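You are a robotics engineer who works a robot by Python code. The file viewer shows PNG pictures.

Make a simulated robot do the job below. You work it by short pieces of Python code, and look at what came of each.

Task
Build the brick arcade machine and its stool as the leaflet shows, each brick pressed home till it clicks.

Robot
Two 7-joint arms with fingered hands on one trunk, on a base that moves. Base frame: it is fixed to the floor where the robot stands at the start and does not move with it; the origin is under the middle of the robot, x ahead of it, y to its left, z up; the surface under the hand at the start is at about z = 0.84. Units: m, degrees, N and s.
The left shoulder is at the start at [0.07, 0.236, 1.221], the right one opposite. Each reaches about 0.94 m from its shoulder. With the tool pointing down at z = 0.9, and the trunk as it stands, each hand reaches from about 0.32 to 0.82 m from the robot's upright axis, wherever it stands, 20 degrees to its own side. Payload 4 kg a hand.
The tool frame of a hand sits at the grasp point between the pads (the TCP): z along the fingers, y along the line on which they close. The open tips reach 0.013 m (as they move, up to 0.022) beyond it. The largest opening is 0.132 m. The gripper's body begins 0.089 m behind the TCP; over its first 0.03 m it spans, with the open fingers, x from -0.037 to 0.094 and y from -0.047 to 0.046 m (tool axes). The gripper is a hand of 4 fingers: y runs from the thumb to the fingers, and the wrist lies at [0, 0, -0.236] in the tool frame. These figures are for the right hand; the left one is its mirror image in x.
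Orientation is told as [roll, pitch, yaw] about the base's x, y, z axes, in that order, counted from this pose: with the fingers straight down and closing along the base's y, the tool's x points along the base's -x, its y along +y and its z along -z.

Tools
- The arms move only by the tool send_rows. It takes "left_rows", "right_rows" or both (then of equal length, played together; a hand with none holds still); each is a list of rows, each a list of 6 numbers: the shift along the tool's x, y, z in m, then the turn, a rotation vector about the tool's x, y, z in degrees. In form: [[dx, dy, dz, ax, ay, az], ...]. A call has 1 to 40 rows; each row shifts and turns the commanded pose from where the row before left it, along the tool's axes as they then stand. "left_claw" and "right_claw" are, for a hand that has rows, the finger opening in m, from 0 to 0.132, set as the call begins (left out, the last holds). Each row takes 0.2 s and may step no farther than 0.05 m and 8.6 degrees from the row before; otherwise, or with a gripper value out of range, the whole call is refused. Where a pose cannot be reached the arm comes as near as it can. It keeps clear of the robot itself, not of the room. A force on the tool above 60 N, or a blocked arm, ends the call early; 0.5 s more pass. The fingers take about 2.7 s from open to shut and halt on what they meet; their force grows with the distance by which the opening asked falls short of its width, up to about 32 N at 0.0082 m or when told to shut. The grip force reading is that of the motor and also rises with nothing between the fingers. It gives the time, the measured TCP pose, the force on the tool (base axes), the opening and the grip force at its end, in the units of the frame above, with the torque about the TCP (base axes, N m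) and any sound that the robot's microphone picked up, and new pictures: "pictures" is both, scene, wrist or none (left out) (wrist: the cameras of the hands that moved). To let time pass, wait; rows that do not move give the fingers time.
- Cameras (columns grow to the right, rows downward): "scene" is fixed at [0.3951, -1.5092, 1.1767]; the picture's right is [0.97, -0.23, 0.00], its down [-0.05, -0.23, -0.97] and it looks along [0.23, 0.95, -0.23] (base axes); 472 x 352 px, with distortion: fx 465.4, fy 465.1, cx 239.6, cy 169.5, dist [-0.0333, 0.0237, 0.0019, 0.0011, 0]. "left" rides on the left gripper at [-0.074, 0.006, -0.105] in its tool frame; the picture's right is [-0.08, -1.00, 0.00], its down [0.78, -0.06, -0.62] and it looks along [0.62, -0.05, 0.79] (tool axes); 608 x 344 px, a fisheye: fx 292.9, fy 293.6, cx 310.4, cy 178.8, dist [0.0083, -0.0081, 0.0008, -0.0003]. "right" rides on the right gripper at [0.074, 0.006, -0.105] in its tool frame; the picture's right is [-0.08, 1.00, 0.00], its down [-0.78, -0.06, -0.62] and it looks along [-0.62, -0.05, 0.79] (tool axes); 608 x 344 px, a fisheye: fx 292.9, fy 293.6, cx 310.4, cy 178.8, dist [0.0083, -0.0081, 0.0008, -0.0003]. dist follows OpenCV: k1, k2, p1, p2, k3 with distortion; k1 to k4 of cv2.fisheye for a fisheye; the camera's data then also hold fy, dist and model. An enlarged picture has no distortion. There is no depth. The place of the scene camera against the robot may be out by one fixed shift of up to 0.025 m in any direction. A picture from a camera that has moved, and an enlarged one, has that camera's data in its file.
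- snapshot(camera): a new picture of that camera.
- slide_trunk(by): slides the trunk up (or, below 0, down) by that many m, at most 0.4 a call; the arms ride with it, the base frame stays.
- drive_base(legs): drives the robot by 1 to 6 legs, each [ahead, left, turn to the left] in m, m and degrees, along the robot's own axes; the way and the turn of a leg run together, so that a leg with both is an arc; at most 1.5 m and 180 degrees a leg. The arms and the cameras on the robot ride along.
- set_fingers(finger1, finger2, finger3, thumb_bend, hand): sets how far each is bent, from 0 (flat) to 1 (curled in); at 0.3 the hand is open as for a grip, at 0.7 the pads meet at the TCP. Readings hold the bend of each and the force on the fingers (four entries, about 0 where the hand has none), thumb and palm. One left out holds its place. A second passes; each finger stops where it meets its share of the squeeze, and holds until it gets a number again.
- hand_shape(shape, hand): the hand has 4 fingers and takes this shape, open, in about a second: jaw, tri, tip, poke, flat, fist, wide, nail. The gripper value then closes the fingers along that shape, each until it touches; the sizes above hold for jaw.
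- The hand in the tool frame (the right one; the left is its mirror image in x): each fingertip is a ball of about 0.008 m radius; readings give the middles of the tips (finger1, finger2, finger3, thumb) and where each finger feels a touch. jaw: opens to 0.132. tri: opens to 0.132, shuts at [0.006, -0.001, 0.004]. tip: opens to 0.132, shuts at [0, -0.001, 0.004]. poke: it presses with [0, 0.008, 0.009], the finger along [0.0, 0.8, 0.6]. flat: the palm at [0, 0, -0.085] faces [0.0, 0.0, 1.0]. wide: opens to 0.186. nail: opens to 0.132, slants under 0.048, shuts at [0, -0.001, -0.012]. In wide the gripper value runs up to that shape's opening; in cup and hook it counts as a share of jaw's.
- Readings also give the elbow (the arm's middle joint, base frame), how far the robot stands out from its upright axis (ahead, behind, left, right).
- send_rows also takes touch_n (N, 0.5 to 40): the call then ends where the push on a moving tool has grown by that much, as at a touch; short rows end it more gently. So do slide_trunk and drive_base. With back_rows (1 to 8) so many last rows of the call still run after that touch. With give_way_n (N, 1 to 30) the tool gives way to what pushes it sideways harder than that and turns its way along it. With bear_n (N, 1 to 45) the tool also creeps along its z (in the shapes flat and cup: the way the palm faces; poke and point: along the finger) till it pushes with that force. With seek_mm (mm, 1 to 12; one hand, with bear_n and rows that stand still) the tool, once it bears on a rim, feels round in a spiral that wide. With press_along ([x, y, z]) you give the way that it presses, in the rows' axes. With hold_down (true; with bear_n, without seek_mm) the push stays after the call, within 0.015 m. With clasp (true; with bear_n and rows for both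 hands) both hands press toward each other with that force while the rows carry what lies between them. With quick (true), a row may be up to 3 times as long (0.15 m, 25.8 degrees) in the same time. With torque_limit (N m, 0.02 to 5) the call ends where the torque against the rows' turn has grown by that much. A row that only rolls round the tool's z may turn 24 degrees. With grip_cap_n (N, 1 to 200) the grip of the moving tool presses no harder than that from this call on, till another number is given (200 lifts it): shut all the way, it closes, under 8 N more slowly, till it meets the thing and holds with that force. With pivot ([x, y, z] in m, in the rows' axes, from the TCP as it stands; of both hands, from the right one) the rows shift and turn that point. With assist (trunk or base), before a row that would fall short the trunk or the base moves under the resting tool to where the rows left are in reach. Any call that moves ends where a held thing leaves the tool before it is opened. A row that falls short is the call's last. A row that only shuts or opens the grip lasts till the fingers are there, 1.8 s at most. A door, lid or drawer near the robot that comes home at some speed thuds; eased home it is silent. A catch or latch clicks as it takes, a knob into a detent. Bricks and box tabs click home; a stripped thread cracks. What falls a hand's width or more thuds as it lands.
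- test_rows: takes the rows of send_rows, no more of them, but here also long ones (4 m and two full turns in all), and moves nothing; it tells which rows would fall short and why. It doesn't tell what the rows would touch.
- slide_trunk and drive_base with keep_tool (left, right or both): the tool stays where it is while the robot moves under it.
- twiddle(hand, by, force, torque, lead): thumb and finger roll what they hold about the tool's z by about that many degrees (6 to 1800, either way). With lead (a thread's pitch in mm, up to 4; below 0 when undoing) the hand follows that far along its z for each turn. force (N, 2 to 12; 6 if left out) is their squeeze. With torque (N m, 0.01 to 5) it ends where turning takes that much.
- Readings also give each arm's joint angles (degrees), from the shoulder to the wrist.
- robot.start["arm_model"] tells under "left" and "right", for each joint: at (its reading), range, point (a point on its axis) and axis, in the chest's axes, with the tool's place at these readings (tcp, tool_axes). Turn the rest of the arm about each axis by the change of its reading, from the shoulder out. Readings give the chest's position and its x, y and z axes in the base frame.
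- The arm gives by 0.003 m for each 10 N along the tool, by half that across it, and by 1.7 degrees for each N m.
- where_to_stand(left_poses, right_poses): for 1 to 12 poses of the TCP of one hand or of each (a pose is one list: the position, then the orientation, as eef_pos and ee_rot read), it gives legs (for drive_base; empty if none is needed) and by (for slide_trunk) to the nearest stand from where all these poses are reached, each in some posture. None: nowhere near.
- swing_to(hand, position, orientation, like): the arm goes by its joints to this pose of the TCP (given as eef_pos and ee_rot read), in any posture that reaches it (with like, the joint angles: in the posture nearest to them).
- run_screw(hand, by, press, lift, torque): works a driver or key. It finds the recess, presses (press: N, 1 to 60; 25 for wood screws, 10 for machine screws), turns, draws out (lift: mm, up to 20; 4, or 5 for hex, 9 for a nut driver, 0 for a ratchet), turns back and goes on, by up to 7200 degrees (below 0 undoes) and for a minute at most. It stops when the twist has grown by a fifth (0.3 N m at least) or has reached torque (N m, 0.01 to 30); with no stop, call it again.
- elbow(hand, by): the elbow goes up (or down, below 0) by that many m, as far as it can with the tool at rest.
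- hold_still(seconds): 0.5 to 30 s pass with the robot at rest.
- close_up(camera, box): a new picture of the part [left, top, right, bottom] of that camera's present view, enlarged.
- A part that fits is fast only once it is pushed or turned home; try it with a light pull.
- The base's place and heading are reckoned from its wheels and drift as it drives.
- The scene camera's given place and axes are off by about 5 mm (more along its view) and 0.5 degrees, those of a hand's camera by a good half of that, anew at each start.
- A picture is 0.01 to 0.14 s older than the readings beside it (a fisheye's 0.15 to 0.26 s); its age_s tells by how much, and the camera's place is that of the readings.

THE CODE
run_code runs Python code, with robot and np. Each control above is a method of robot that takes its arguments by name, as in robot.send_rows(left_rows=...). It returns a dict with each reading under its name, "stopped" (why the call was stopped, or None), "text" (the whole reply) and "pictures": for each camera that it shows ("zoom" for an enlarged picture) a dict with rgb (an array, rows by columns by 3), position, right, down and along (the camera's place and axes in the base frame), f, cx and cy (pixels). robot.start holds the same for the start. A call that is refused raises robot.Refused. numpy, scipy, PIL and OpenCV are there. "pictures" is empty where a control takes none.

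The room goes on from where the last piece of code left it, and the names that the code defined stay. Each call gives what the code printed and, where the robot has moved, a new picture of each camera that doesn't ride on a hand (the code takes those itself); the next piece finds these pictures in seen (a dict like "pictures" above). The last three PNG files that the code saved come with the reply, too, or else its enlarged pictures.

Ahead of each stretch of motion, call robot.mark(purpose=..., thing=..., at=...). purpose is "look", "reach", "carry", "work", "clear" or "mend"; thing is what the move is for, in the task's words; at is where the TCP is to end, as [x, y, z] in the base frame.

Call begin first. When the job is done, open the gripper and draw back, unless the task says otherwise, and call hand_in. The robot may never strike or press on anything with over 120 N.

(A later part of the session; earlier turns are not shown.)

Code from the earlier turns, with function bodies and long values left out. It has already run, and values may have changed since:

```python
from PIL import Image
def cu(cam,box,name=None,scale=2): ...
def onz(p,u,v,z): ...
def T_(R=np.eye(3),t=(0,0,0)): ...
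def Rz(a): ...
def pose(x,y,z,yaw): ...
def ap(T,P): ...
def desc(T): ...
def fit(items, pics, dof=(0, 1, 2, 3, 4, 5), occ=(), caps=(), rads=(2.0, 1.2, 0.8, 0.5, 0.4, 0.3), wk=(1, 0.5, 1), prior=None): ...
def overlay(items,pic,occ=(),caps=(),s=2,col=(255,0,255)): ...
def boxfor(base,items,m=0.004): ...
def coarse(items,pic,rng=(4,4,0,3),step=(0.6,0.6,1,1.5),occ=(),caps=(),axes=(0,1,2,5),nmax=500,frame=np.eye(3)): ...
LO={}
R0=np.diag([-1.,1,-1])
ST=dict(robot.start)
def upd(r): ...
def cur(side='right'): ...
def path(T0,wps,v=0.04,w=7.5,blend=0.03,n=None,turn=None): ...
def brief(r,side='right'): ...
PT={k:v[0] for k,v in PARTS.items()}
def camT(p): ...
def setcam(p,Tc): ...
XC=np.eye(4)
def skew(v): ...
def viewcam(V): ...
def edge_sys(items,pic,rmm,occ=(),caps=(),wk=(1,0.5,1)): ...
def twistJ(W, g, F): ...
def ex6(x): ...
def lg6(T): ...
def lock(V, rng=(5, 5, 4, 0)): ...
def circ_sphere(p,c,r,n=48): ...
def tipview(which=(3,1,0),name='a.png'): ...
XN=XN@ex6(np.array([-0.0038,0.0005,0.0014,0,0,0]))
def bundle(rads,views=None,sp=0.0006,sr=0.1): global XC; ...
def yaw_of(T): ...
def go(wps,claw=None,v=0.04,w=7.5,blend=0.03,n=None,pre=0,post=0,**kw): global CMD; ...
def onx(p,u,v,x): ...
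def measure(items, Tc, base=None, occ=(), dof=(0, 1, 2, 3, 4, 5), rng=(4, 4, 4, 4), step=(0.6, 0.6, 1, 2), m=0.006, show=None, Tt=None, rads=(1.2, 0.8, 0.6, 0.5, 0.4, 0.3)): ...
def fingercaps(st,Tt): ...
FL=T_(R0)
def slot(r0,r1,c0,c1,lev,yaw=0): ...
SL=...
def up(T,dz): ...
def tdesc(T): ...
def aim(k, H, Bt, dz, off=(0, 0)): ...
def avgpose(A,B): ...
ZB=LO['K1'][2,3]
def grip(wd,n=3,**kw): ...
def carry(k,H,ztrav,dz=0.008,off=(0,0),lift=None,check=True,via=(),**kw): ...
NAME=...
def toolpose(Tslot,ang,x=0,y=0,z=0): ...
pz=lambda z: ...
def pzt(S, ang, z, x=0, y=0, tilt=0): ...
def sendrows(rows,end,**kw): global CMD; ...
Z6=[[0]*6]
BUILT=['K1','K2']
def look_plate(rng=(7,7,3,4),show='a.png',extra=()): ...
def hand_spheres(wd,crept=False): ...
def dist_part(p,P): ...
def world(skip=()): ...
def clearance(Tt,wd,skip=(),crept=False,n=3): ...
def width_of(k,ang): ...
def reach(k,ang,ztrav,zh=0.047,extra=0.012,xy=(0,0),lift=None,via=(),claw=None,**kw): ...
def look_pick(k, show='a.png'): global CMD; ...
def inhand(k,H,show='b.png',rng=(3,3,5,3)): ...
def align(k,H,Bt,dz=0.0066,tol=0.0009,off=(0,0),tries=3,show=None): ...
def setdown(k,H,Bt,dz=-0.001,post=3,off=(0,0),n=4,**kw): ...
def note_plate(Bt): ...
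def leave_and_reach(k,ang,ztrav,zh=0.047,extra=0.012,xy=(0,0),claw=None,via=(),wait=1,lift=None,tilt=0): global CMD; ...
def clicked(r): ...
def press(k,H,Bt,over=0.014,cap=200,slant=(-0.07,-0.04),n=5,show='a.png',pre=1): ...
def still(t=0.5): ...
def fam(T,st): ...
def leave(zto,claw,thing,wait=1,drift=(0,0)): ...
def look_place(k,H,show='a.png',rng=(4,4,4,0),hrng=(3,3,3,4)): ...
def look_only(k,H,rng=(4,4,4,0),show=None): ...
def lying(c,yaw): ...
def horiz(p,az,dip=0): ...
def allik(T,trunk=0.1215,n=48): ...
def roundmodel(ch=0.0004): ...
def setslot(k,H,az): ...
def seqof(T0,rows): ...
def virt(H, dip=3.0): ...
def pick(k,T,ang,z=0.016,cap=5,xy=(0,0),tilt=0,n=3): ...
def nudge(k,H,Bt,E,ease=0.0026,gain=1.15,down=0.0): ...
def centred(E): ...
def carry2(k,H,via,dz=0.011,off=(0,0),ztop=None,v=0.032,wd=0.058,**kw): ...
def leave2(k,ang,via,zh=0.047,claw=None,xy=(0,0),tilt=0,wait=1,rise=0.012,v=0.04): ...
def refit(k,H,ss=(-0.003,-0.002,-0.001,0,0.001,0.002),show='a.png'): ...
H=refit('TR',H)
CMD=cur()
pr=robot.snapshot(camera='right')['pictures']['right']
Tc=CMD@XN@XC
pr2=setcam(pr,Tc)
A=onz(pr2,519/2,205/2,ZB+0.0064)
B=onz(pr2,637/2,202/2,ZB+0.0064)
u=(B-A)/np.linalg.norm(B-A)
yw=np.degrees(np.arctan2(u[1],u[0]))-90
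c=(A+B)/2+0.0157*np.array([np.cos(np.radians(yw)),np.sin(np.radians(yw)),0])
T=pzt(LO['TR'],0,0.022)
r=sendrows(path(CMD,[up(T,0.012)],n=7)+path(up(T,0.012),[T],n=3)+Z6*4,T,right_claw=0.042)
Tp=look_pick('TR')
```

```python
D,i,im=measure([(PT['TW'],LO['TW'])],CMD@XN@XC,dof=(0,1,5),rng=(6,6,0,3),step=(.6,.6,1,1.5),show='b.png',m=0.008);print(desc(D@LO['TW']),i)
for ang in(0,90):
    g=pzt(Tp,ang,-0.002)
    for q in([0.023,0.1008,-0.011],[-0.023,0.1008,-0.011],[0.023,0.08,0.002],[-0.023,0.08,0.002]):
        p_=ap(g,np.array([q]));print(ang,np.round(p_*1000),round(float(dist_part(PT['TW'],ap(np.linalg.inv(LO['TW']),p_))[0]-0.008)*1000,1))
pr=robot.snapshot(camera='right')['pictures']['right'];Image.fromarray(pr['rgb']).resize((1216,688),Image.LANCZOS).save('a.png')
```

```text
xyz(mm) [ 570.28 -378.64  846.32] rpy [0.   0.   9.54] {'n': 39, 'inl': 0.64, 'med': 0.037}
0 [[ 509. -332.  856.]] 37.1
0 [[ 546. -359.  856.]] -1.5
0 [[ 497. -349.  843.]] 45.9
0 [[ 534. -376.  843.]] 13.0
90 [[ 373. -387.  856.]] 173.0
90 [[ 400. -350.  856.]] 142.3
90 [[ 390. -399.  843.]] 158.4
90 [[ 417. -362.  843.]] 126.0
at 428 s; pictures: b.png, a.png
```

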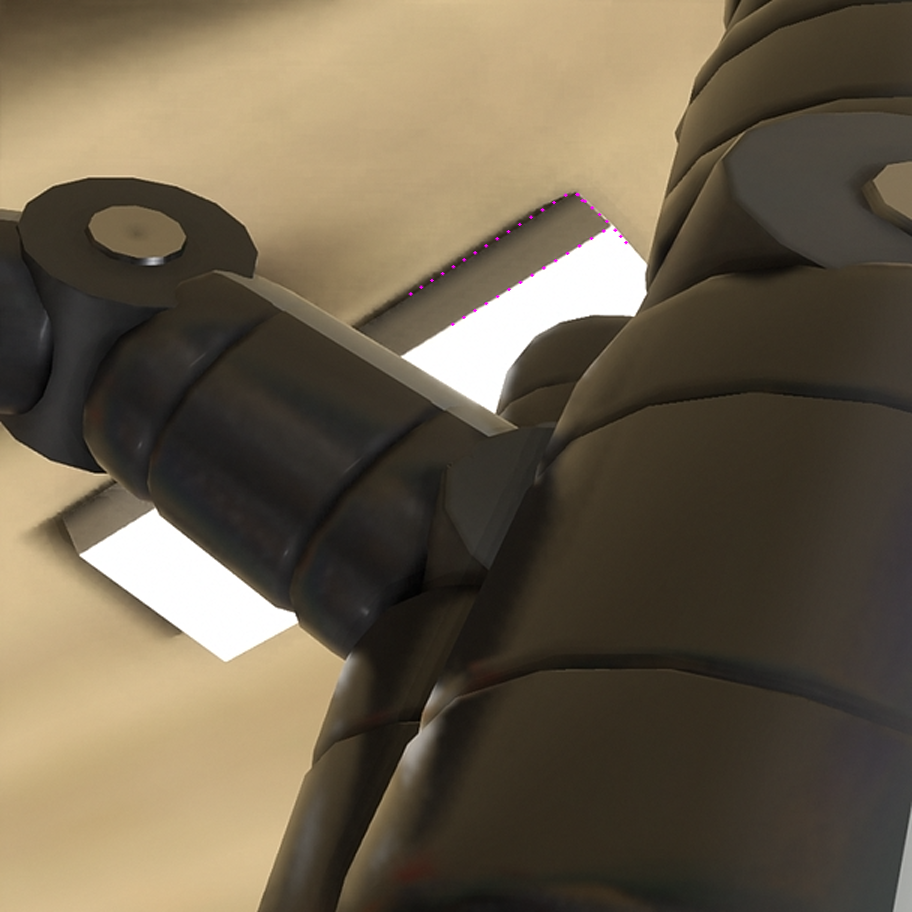

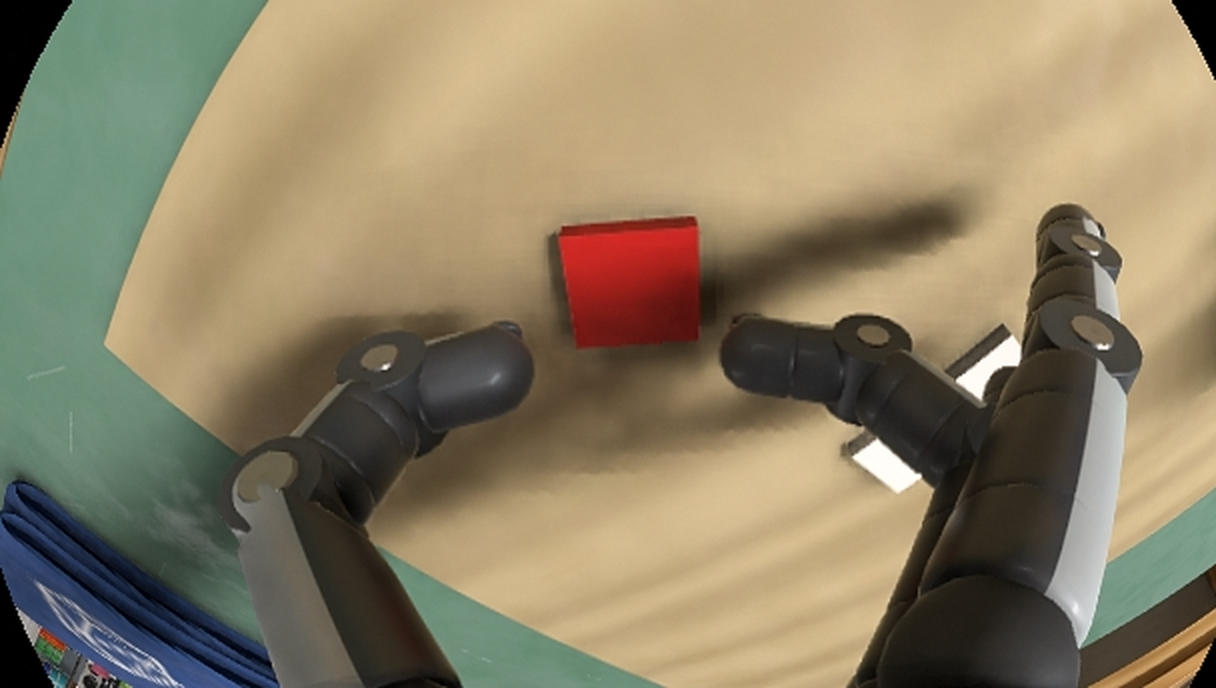

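```python
g=pzt(Tp,3.5,-0.003,-0.0007,0.0005,0.0);a=pzt(Tp,3.5,0.002,-0.0007,0.0005,0.0)
r=sendrows(path(CMD,[a],n=3)+path(a,[g],n=2)+Z6*2,g)
print(r['right_fingertips'],r.get('right_touch'))
H=inhand('TR',np.linalg.inv(cur())@Tp,show='a.png')
cu('scene',[125,160,215,220],'b.png',1.5)
```

```text
t 429.3 stop None | [0.4686, -0.4255, 0.8433] [0.3, -0.1, -32.6] F [-0.4, 0.4, 0.1] M [0.0, -0.01, 0.05] w 0.0412 g 0.1
   > right joints allow a turn about the tool's z of: [90.0, -250.0]
  mean [0.11, 0.06, -0.26] ff [0.0, 0.0, 0.1, 0.1, 0.0, 0.1] [0.0005, 0.029, -0.0108] [-0.0003, -0.031, -0.012]
[[0.0233, 0.1022, -0.0121], [0.0005, 0.029, -0.0108], [-0.0229, 0.1026, -0.0116], [-0.0003, -0.031, -0.012]] None
 in hand xyz(mm) [ 0.74 -1.01  2.03] rpy [-0.13  0.09 -3.05] {'n': 142, 'inl': 1.0, 'med': 0.026}
at 429 s; pictures: scene, a.png, b.png
```

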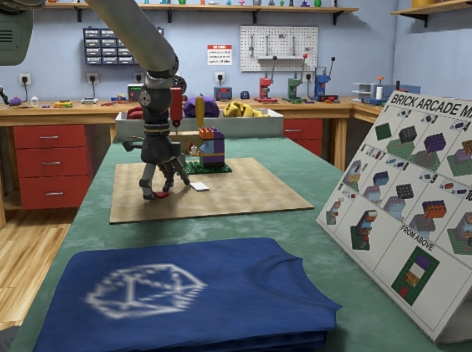

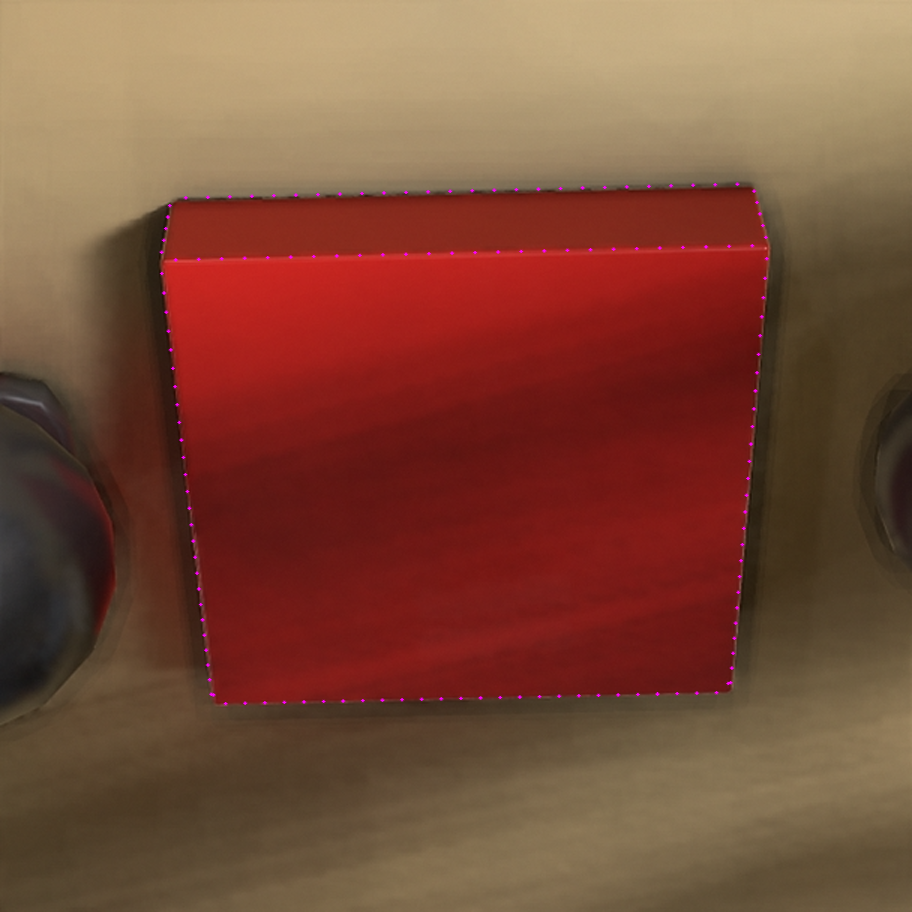

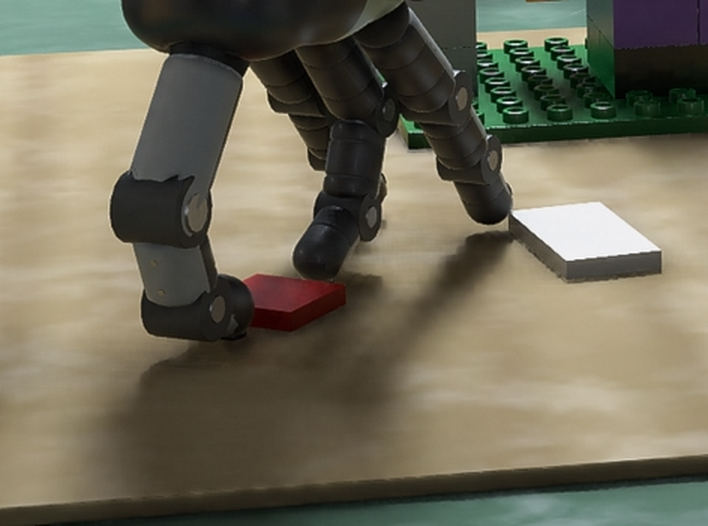

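```python
g=up(CMD,-0.0018)
r=sendrows(path(CMD,[g],n=1)+Z6*7,g,right_claw=0.0,grip_cap_n=5);print(r.get('right_touch'),r['right_fingertips'])
H=refit('TR',H,ss=(-0.001,0,0.001))
cu('scene',[125,160,215,220],'b.png',1.5)
```

```text
t 431.4 stop None | [0.4695, -0.4232, 0.8449] [1.1, -0.2, -32.6] F [0.4, 1.0, 7.1] M [0.37, -0.27, 0.02] w 0.0257 g 4.9
   > right joints allow a turn about the tool's z of: [90.0, -250.0]
  mean [0.04, -0.36, 4.08] ff [2.4, 3.2, 2.7, 0.0, 3.8, 0.0] [-0.0001, 0.0191, -0.0111] [0.0002, -0.0248, -0.0134]
[[0.0227, 0.0959, 0.0002], [0.001, 0.0136, -0.0065], [-0.0229, 0.0955, -0.0005], [-0.0007, -0.0181, -0.007]] [[0.0234, 0.096, -0.0062], [-0.0001, 0.0191, -0.0111], [-0.0228, 0.0947, -0.0059], [0.0002, -0.0248, -0.0134]]
-0.001 xyz(mm) [ 1.71 -1.68  1.55] rpy [-3.27 -0.51 -3.7 ] {'n': 112, 'inl': 0.83, 'med': 0.036}
0 xyz(mm) [ 1.78 -1.81  1.43] rpy [-2.2  -0.55 -2.95] {'n': 112, 'inl': 0.81, 'med': 0.026}
0.001 xyz(mm) [ 1.87 -1.83  1.27] rpy [-2.18 -0.54 -2.97] {'n': 113, 'inl': 0.81, 'med': 0.029}
at 431 s; pictures: scene, a.png, b.png
```

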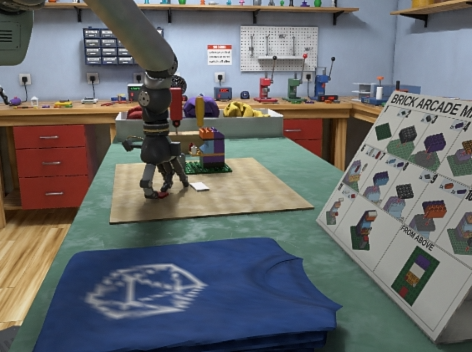

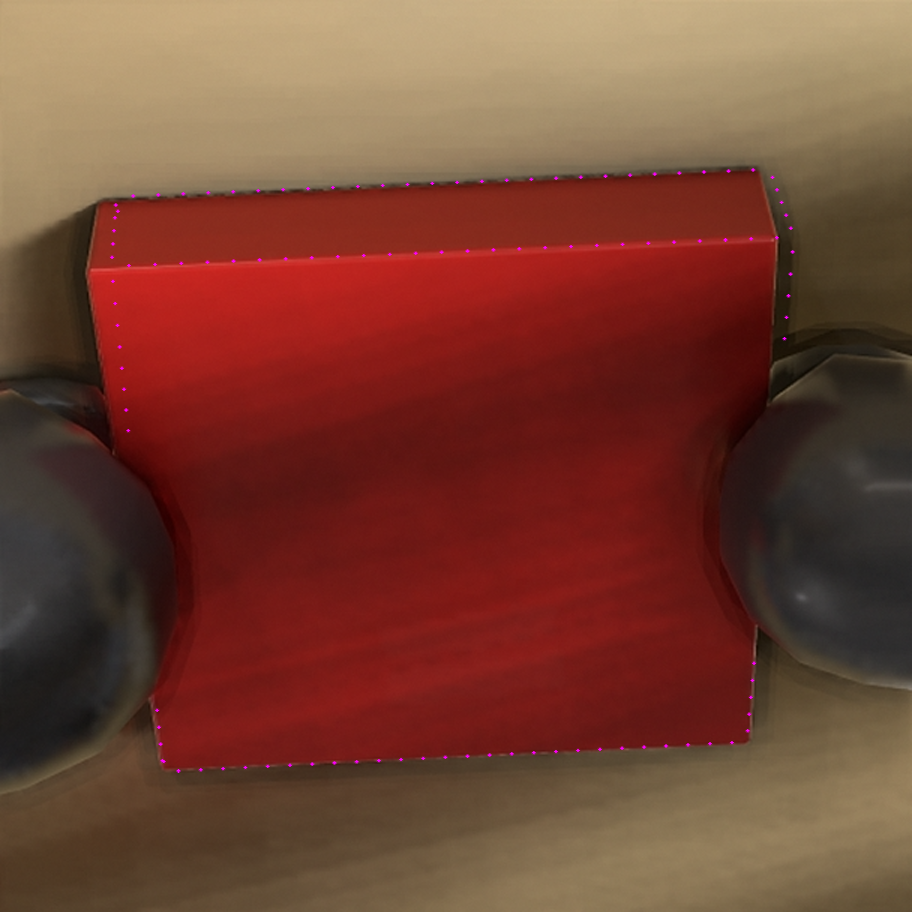

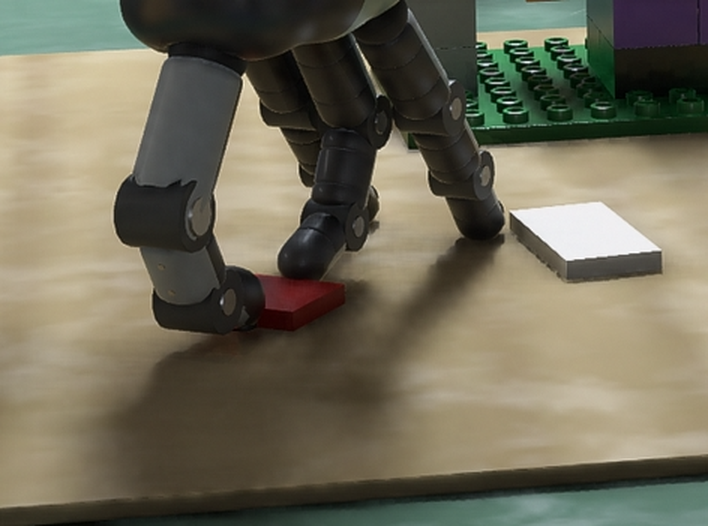

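```python
robot.mark(purpose='carry',thing=NAME['TR'],at=(LO['BP']@SL['TR'])[:3,3].tolist())
r=go([up(CMD,0.014)],n=6,post=5);print(r['right_mean force'],r['right_finger forces'],r['right_fingertips'],r.get('right_touch'))
def tilefit(k,H,show='a.png',rng=(2,2,3,3)):
    base=robot.snapshot(camera='right')['pictures']['right'];out=[];X=XN@XC
    z=setcam(cu('right',boxfor(setcam(base,X),[(PT[k],H)],0.008)),X);caps=fingercaps(ST,np.eye(4))
    D,s=coarse([(PT[k],H)],z,rng=rng,step=(.5,.5,1,1.5),caps=caps);H1=D@H
    d=(H1[:3,3]-X[:3,3]);d/=np.linalg.norm(d)
    for s in(-0.002,-0.001,0,0.001,0.002):
      for yw in(-1.5,0,1.5):
        H2=T_(t=d*s)@H1@T_(Rz(yw));D2,info=fit([(PT[k],H2)],[z],dof=(0,1,2,3,4,5),caps=caps,rads=(1.2,.8,.6,.5,.4,.3));out.append((info['inl']-info['med'],D2@H2,info))
    out.sort(key=lambda o:-o[0]);Hb=out[0][1]
    for o in out[:3]: print(' in hand',desc(FL@o[1]),o[2])
    if show: Image.fromarray(overlay([(PT[k],Hb)],z,(),caps,s=1.5)).save(show)
    return Hb
H=tilefit('TR',np.linalg.inv(FL)@pose(0.001,-0.0025,0.0,0))
cu('scene',[125,160,215,220],'b.png',1.5)
```

```text
t 433.7 stop None | [0.4674, -0.4264, 0.8552] [0.3, -0.1, -32.4] F [0.4, 0.6, -0.7] M [0.0, 0.01, 0.02] w 0.0242 g 4.9
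   > right joints allow a turn about the tool's z of: [90.0, -250.0]
[-0.02, -0.13, -0.18] [0.0, 4.3, 0.0, 0.0, 4.3, 0.0] [[0.0231, 0.0913, -0.0032], [-0.0001, 0.0191, -0.0111], [-0.023, 0.0893, -0.001], [0.0007, -0.0232, -0.0109]] [None, [0.0004, 0.0133, -0.0041], None, [0.0003, -0.018, -0.0041]]
 in hand xyz(mm) [ 0.89 -1.3   0.41] rpy [-0.03  0.92 -0.1 ] {'n': 110, 'inl': 1.0, 'med': 0.019}
 in hand xyz(mm) [ 0.89 -1.3   0.4 ] rpy [-0.03  0.92 -0.1 ] {'n': 110, 'inl': 1.0, 'med': 0.019}
 in hand xyz(mm) [ 0.89 -1.3   0.41] rpy [-0.03  0.92 -0.1 ] {'n': 110, 'inl': 1.0, 'med': 0.019}
at 434 s; pictures: scene, a.png, b.png
```

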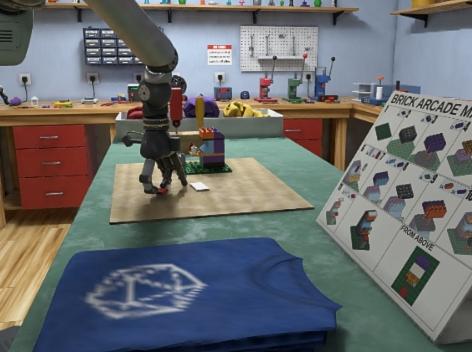

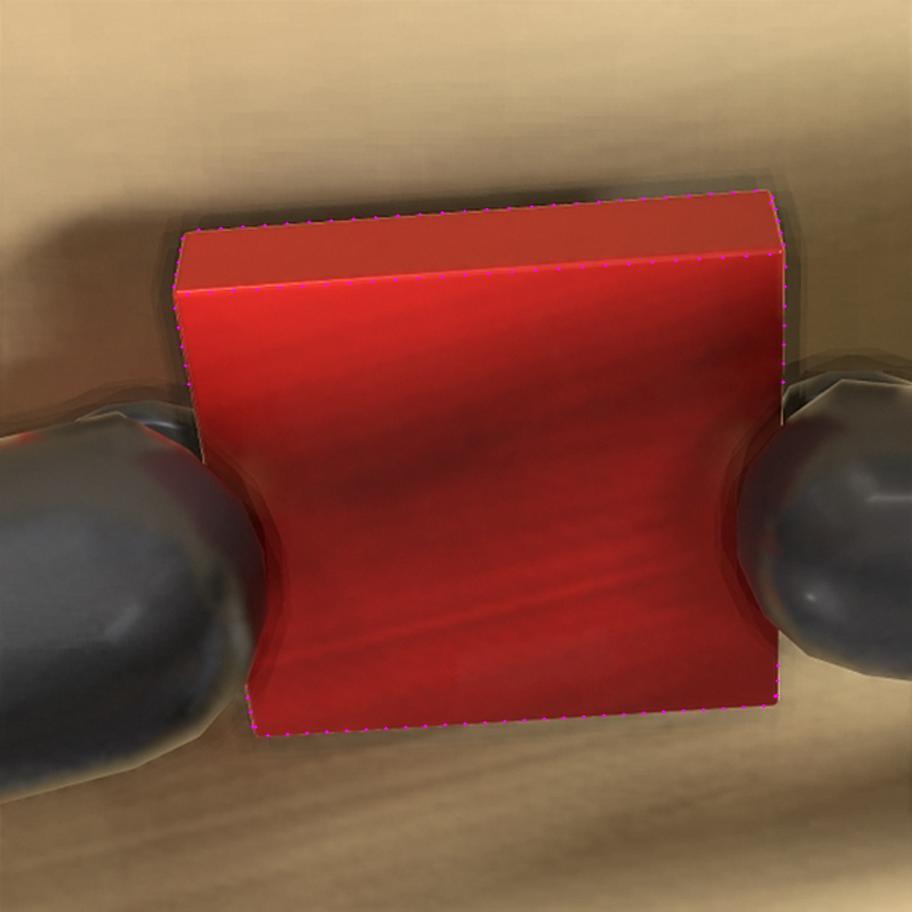

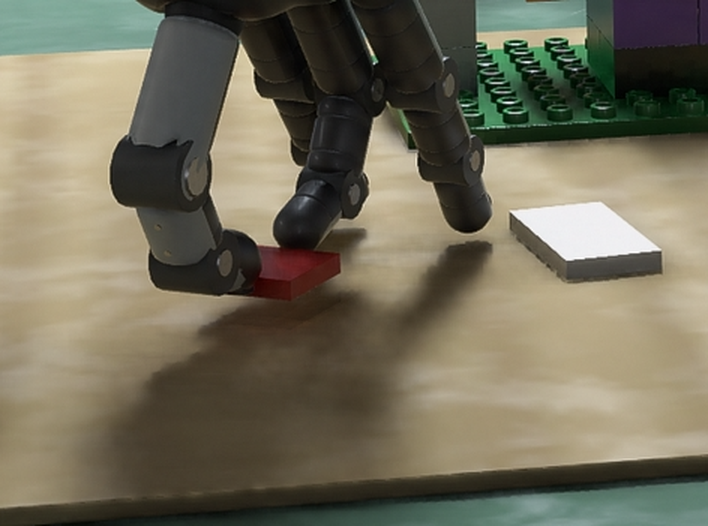

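```python
hs_tip=hand_spheres
def hand_spheres(wd,crept=False):
    if ST.get('right_shape')!='nail' or wd>0.048: return hs_tip(wd,crept)
    P,R,nm=hs_tip(wd,crept);keep=[i for i,n_ in enumerate(nm) if n_ not in('finger','thumb')]
    yf=wd/2+0.008;yt=wd/2+0.0095;out=[]
    for ch,rr,n_ in [([(0,yf,-.011),(0,yf+.025,-.019),(0,.058,-.048),(0,.03,-.088)],[.009,.010,.011,.011],'finger'),([(0,-yt,-.012),(0,-yt-.028,-.016),(0,-.06,-.05),(0,-.03,-.09)],[.0105,.0125,.014,.014],'thumb')]:
        ch=np.array(ch)
        for u in np.linspace(0,3,19): out.append(([np.interp(u,range(4),ch[:,k]) for k in range(3)],np.interp(u,range(4),rr),n_))
    return np.r_[P[keep],[o[0] for o in out]],np.r_[R[keep],[o[1] for o in out]],[nm[i] for i in keep]+[o[2] for o in out]
print(ST['right_shape'])
r=carry2('TR',H,[(0.472,-0.42,0.872),(0.505,-0.32,0.917),(0.522,-0.20,0.917)],ztop=0.91,wd=0.024,v=0.028,dz=0.010)
print(r['right_finger forces'],r.get('right_touch'))
assert not r['stopped']
H=tilefit('TR',H,show='b.png',rng=(1.5,1.5,2,1.5))
Bt,E=look_only('TR',H,rng=(6,6,4,0),show='a.png')
```

```text
nail
12 hand (9.4, 'G2', 'thumb') part (np.float64(0.006666751585178481), 'G2')
t 437.5 stop None | [0.542, -0.1679, 0.9021] [0.2, -1.2, 0.2] F [-0.6, 0.5, 0.3] M [0.03, 0.01, 0.03] w 0.0242 g 5.3
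   > right joints allow a turn about the tool's z of: [90.0, -260.0]
  mean [0.09, 0.09, -0.11] ff [0.0, 4.3, 0.1, 0.0, 4.2, 0.0] [-0.0001, 0.0191, -0.0111] [0.0007, -0.0232, -0.0109]
[0.0, 4.3, 0.1, 0.0, 4.2, 0.0] [None, [-0.0001, 0.014, -0.004], None, [-0.0003, -0.0178, -0.0045]]
 in hand xyz(mm) [ 1.11 -1.3   0.12] rpy [-0.38  0.13 -0.02] {'n': 110, 'inl': 0.98, 'med': 0.046}
 in hand xyz(mm) [ 1.11 -1.3   0.12] rpy [-0.37  0.13 -0.02] {'n': 110, 'inl': 0.98, 'med': 0.046}
 in hand xyz(mm) [ 1.11 -1.3   0.12] rpy [-0.38  0.13 -0.02] {'n': 110, 'inl': 0.98, 'med': 0.046}
 plate xyz(mm) [ 606.4  -170.81  846.35] rpy [-0.09 -0.12  0.85] {'n': 2012, 'inl': 0.75, 'med': 0.096}
 brick vs slot xyz(mm) [ 0.85  2.48 11.23] rpy [-0.09 -0.95 -0.68]
at 438 s; pictures: scene, b.png, a.png
```

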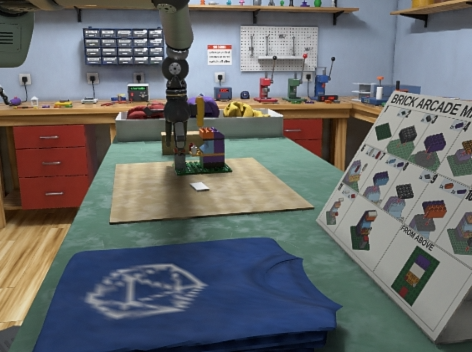

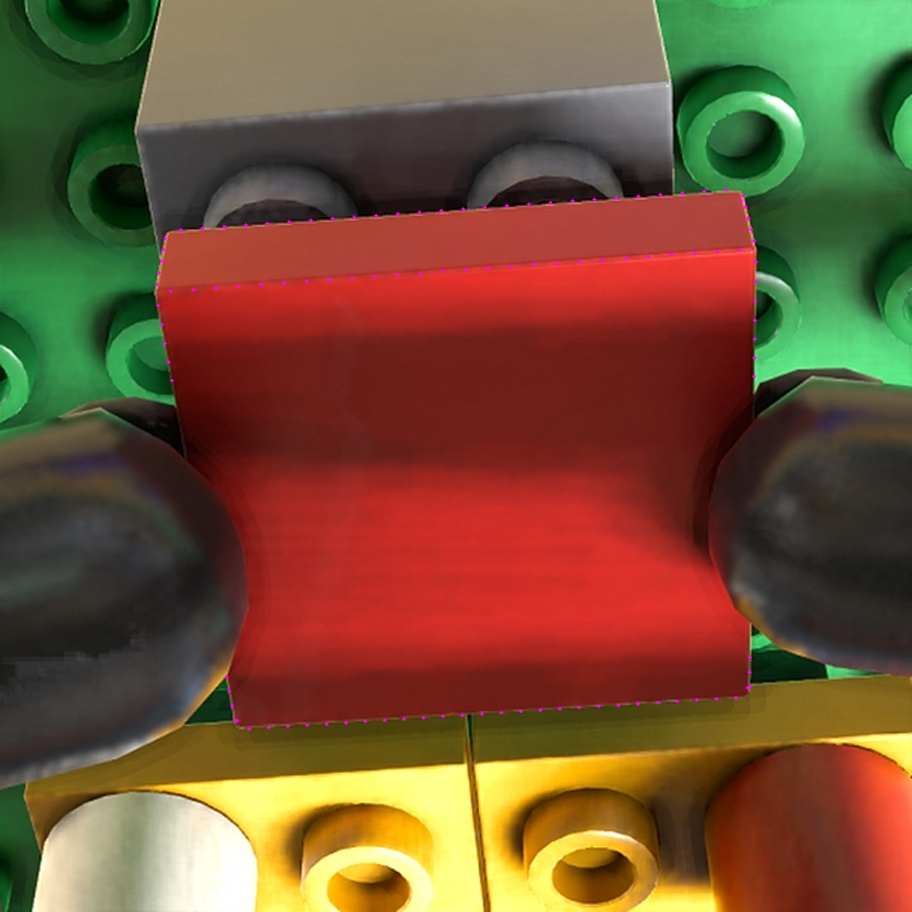

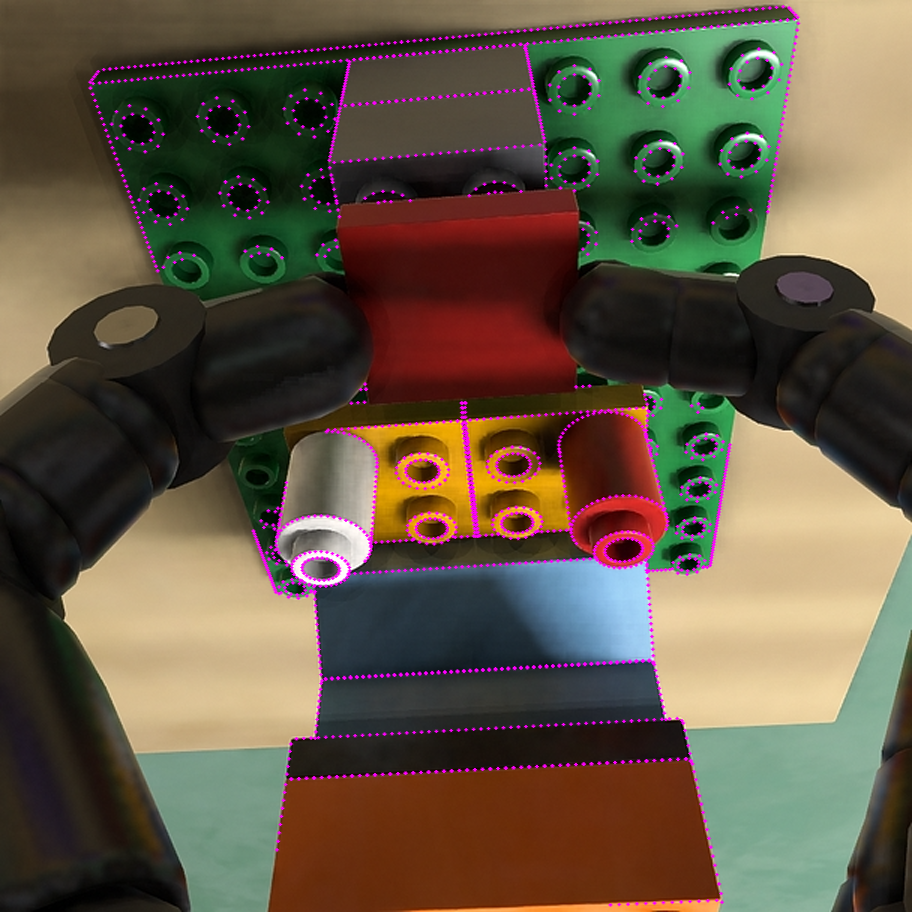

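```python
note_plate(Bt)
for i in range(2):
    go([aim('TR',H,Bt,0.0062)],n=2,post=3)
    Bt,E=look_only('TR',H)
    if np.hypot(E[0,3],E[1,3])<0.001: break
r=setdown('TR',H,Bt,dz=0.001,off=(E[0,3]*0.4,E[1,3]*0.4),n=3)
H=tilefit('TR',H,show='b.png',rng=(1.5,1.5,2,1.5))
Bt,E=look_only('TR',H);print(centred(E),r.get('right_touch'))
cu('scene',[160,125,239,184],'a.png',1.5)
```

```text
t 438.6 stop None | [0.5423, -0.171, 0.8975] [0.3, -0.2, 0.7] F [-0.1, -0.2, -0.9] M [0.01, -0.01, 0.02] w 0.0242 g 4.7
   > right joints allow a turn about the tool's z of: [90.0, -260.0]
 plate xyz(mm) [ 606.45 -171.19  846.37] rpy [-0.06  0.03  0.86] {'n': 2135, 'inl': 0.77, 'med': 0.092}
 brick vs slot xyz(mm) [ 0.93 -0.19  6.41] rpy [-0.02 -0.1  -0.18]
t 439.9 stop None | [0.5413, -0.1704, 0.8934] [0.3, -0.3, 0.7] F [-0.9, -2.0, 5.1] M [-0.02, -0.01, -0.03] w 0.0247 g 4.8
   > right joints allow a turn about the tool's z of: [90.0, -260.0]
  mean [-0.94, -0.98, 4.97] ff [0.1, 5.8, 0.0, 0.0, 6.7, 0.0] [-0.0001, 0.0191, -0.0111] [-0.0003, -0.0236, -0.0126]
 in hand xyz(mm) [ 0.97 -1.27  0.63] rpy [-0.66  0.43 -0.15] {'n': 109, 'inl': 0.98, 'med': 0.041}
 in hand xyz(mm) [ 0.98 -1.27  0.63] rpy [-0.65  0.43 -0.15] {'n': 109, 'inl': 0.98, 'med': 0.041}
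 in hand xyz(mm) [ 0.97 -1.27  0.63] rpy [-0.65  0.44 -0.15] {'n': 109, 'inl': 0.98, 'med': 0.041}
 plate xyz(mm) [ 606.24 -170.75  846.01] rpy [-0.07 -0.03  0.74] {'n': 2161, 'inl': 0.75, 'med': 0.093}
 brick vs slot xyz(mm) [ 0.06 -0.14  3.25] rpy [-0.29  0.16 -0.19]
True [None, [-0.0001, 0.0138, -0.004], None, [0.0006, -0.0168, -0.0038]]
at 440 s; pictures: scene, b.png, a.png
```

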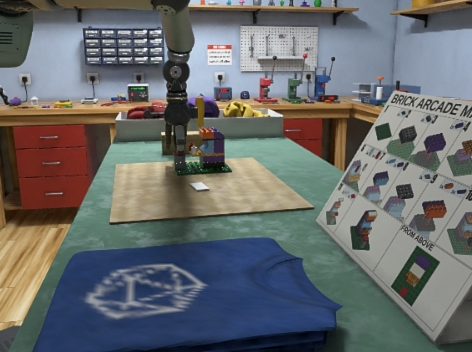

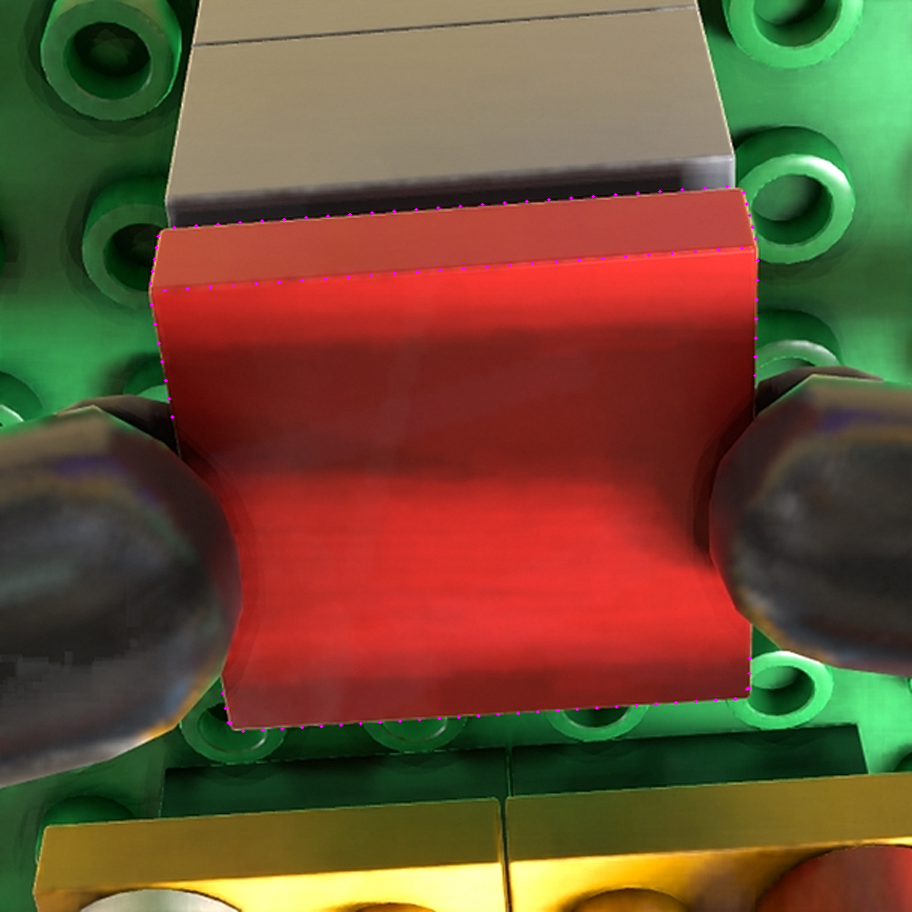

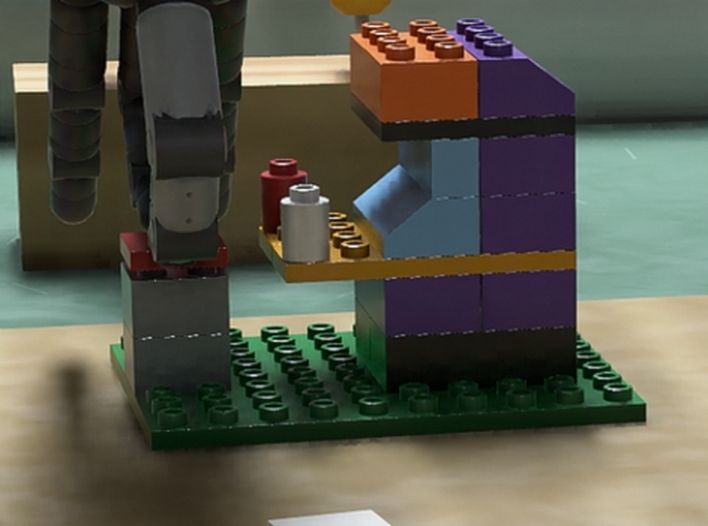

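```python
print(desc(CMD),desc(cur()));print(desc(E))
p=robot.snapshot(camera='right')['pictures']['right'];Image.fromarray(p['rgb']).resize((1216,688)).save('a.png')
z=cu('scene',[160,110,249,184],'b.png',scale=2)
```

```text
xyz(mm) [ 540.66 -170.47  890.3 ] rpy [ 179.86   -0.12 -178.95] xyz(mm) [ 541.3 -170.4  893.4] rpy [ 179.7    0.3 -179.3]
xyz(mm) [ 0.06 -0.14  3.25] rpy [-0.29  0.16 -0.19]
at 440 s; pictures: a.png, b.png
```

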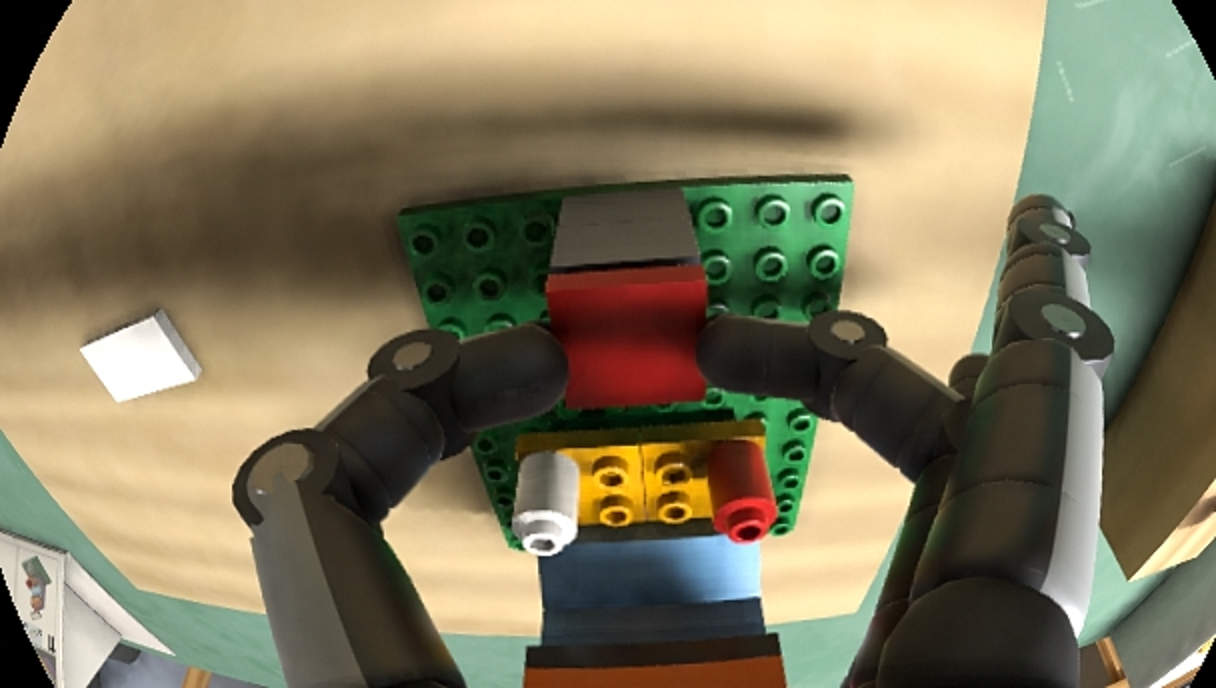

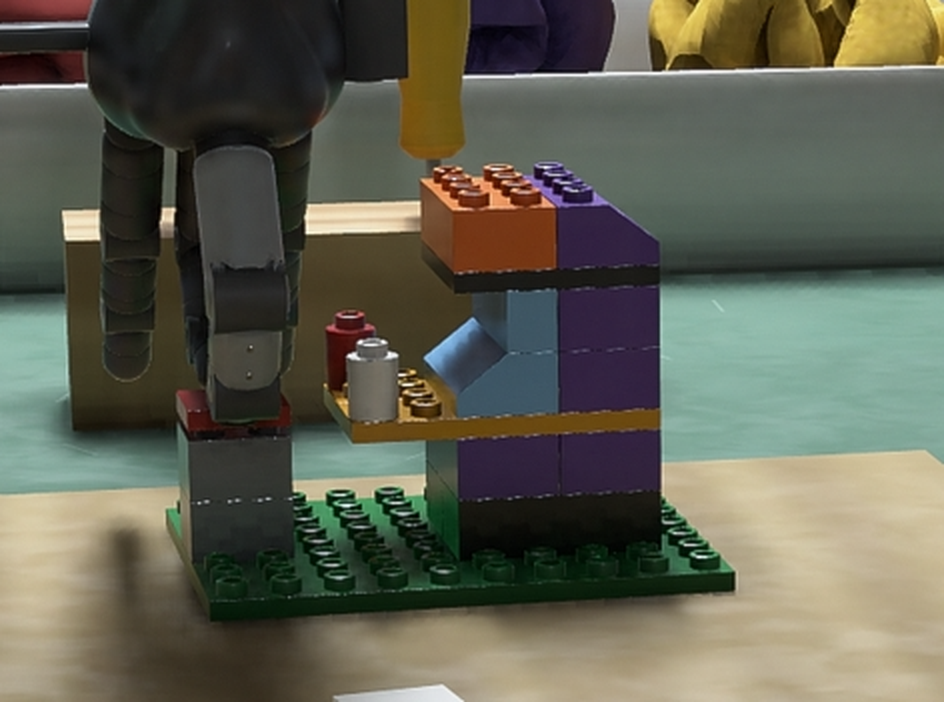

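```python
k='TR'
robot.mark(purpose='work',thing=NAME[k],at=(cur()@Bt@SL[k]@np.linalg.inv(H))[:3,3].tolist())
over=0.011;slant=(-0.05,-0.05)
c=T_(t=(slant[0]*over,slant[1]*over,-over))@CMD
r=sendrows(Z6*1+path(CMD,[c],n=5)+Z6*2,c,grip_cap_n=18)
H=tilefit('TR',H,rng=(2,2,4,3))
Bt,E=look_only('TR',H)
z=cu('scene',[160,110,249,184],'b.png',scale=2)
```

```text
t 441.6 stop None | [0.5401, -0.1686, 0.8883] [0.4, -0.5, 0.7] F [1.2, -1.3, 20.2] M [-0.12, 0.01, 0.01] w 0.026 g 17.9
   > right joints allow a turn about the tool's z of: [90.0, -260.0]
   > heard: click
  mean [1.12, -1.7, 19.97] ff [0.0, 22.0, 0.0, 0.1, 24.5, 0.0] [0.0001, 0.0187, -0.0121] [-0.0002, -0.0238, -0.0136]
 in hand xyz(mm) [ 0.69 -1.47  2.43] rpy [-0.67  0.57 -0.06] {'n': 110, 'inl': 1.0, 'med': 0.031}
 in hand xyz(mm) [ 0.69 -1.47  2.43] rpy [-0.65  0.58 -0.04] {'n': 110, 'inl': 1.0, 'med': 0.031}
 in hand xyz(mm) [ 0.68 -1.47  2.44] rpy [-0.66  0.59 -0.05] {'n': 110, 'inl': 1.0, 'med': 0.031}
 plate xyz(mm) [ 605.11 -169.1   845.74] rpy [-0.03 -0.1   0.78] {'n': 2143, 'inl': 0.77, 'med': 0.088}
 brick vs slot xyz(mm) [-0.25 -0.13  0.3 ] rpy [-0.24  0.18 -0.13]
at 442 s; pictures: scene, a.png, b.png
```

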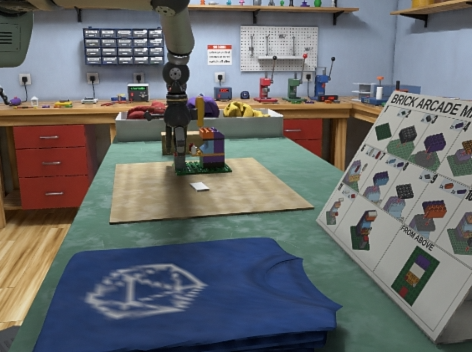

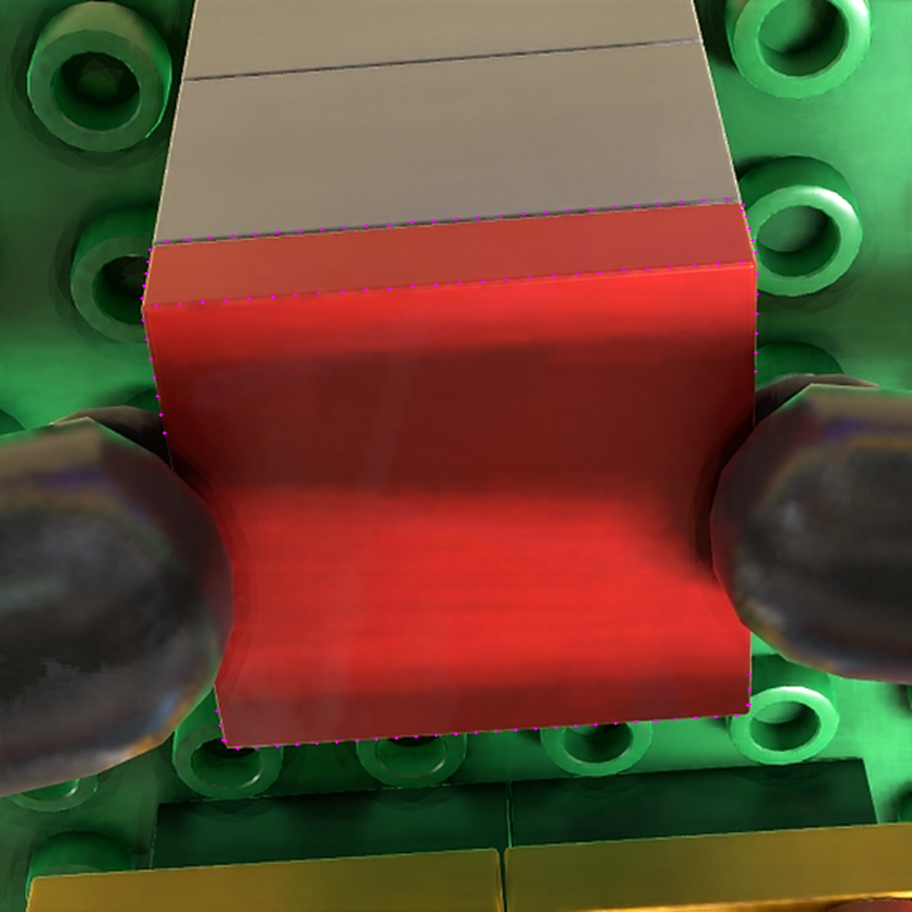

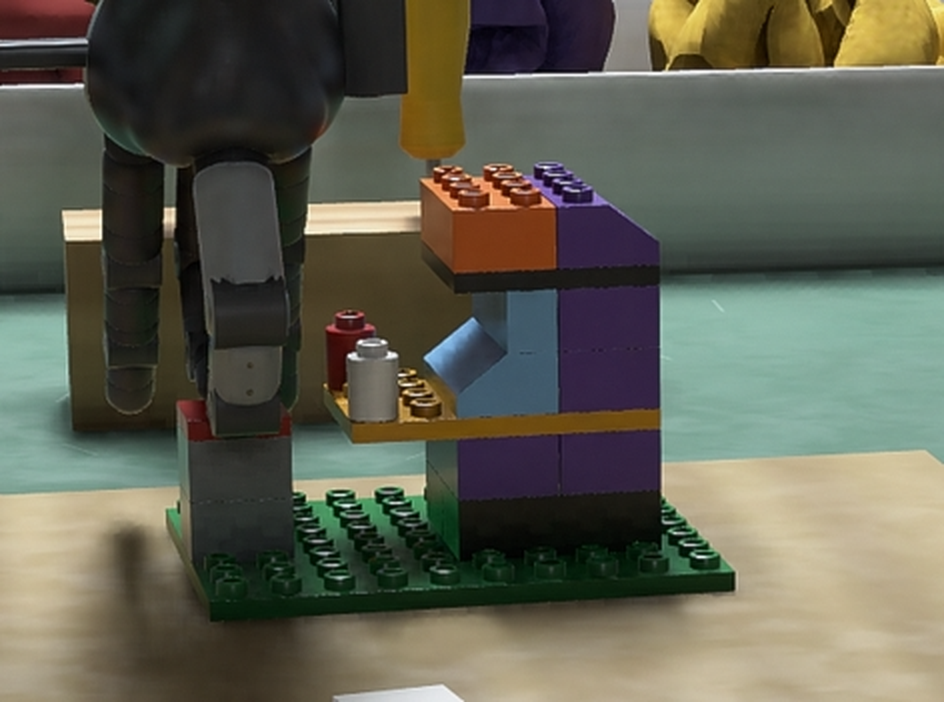

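```python
note_plate(Bt)
if 'TR' not in BUILT: BUILT.append('TR')
print(desc(LO['TW']),desc(SL['TW']),desc(LO['BP']))
un=cur();un[2,3]-=0.0005;h=up(un,0.014)
T=pzt(LO['TW'],90,0.022)
def wp(x,y,z,yaw): return T_(Rz(yaw)@R0,(x,y,z))
via=[wp(0.522,-0.180,0.915,8),wp(0.535,-0.29,0.905,60)]
r2=path(h,[*via,T],blend=0.025,v=0.04)
print(len(r2))
for X_ in seqof(h,r2): print(desc(X_),clearance(X_,0.042,n=2),clearance(X_,0.042,crept=True,n=1))
```

```text
xyz(mm) [ 571.09 -377.45  846.32] rpy [0.   0.   9.59] xyz(mm) [ 16.    0.  115.2] rpy [0. 0. 0.] xyz(mm) [ 605.11 -169.1   846.32] rpy [0.   0.   0.78]
15
xyz(mm) [ 530.66 -174.58  908.68] rpy [ 179.82    0.24 -175.43] [(14.9, 'TR', 'finger'), (18.5, 'G2', 'finger')] [(14.9, 'TR', 'finger')]
xyz(mm) [ 523.32 -190.22  913.99] rpy [ 180.      0.   -168.38] [(19.6, 'TR', 'finger'), (22.7, 'G2', 'finger')] [(19.6, 'TR', 'finger')]
xyz(mm) [ 524.95 -204.95  912.73] rpy [ 180.      0.   -161.31] [(19.0, 'TR', 'finger'), (22.3, 'G2', 'finger')] [(19.0, 'TR', 'finger')]
xyz(mm) [ 526.69 -219.66  911.39] rpy [-180.      0.   -154.24] [(19.5, 'TR', 'finger'), (24.7, 'G2', 'finger')] [(15.7, 'TR', 'crept')]
xyz(mm) [ 528.43 -234.37  910.06] rpy [-180.      0.   -147.18] [(26.5, 'TR', 'finger'), (31.3, 'G2', 'finger')] [(14.9, 'TR', 'crept')]
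xyz(mm) [ 530.16 -249.08  908.72] rpy [-180.      0.   -140.11] [(36.9, 'TR', 'finger'), (40.8, 'G2', 'finger')] [(22.1, 'TR', 'crept')]
xyz(mm) [ 531.9  -263.79  907.38] rpy [ 180.      0.   -133.05] [(48.2, 'TR', 'spare'), (51.3, 'G2', 'spare')] [(29.7, 'TR', 'crept')]
xyz(mm) [ 534.1  -278.38  905.53] rpy [-180.      0.   -125.98] [(56.3, 'TR', 'spare'), (59.1, 'G2', 'spare')] [(42.8, 'TR', 'crept')]
xyz(mm) [ 537.52 -292.95  902.31] rpy [-180.      0.   -118.92] [(57.2, 'TW', 'thumb'), (67.8, 'BP', 'finger')] [(57.2, 'TW', 'thumb')]
xyz(mm) [ 542.92 -309.06  896.95] rpy [-180.      0.   -111.85] [(49.5, 'TW', 'thumb'), (76.5, 'BP', 'finger')] [(49.5, 'TW', 'thumb')]
xyz(mm) [ 549.22 -324.45  890.55] rpy [-180.      0.   -104.79] [(40.7, 'TW', 'thumb'), (83.7, 'OR', 'box')] [(40.7, 'TW', 'thumb')]
xyz(mm) [ 555.56 -339.81  884.11] rpy [-180.      0.    -97.72] [(33.1, 'TW', 'thumb'), (92.4, 'OR', 'box')] [(33.1, 'TW', 'thumb')]
xyz(mm) [ 561.9  -355.18  877.66] rpy [-180.      0.    -90.66] [(27.5, 'TW', 'thumb'), (103.3, 'OR', 'box')] [(27.5, 'TW', 'thumb')]
xyz(mm) [ 568.24 -370.54  871.22] rpy [180.     0.   -83.59] [(22.7, 'TW', 'thumb'), (116.0, 'OR', 'box')] [(22.7, 'TW', 'thumb')]
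xyz(mm) [ 571.09 -377.45  868.32] rpy [-180.      0.    -80.41] [(20.7, 'TW', 'finger'), (122.2, 'OR', 'box')] [(20.7, 'TW', 'finger')]
at 442 s; pictures: none, as the robot has not moved
```

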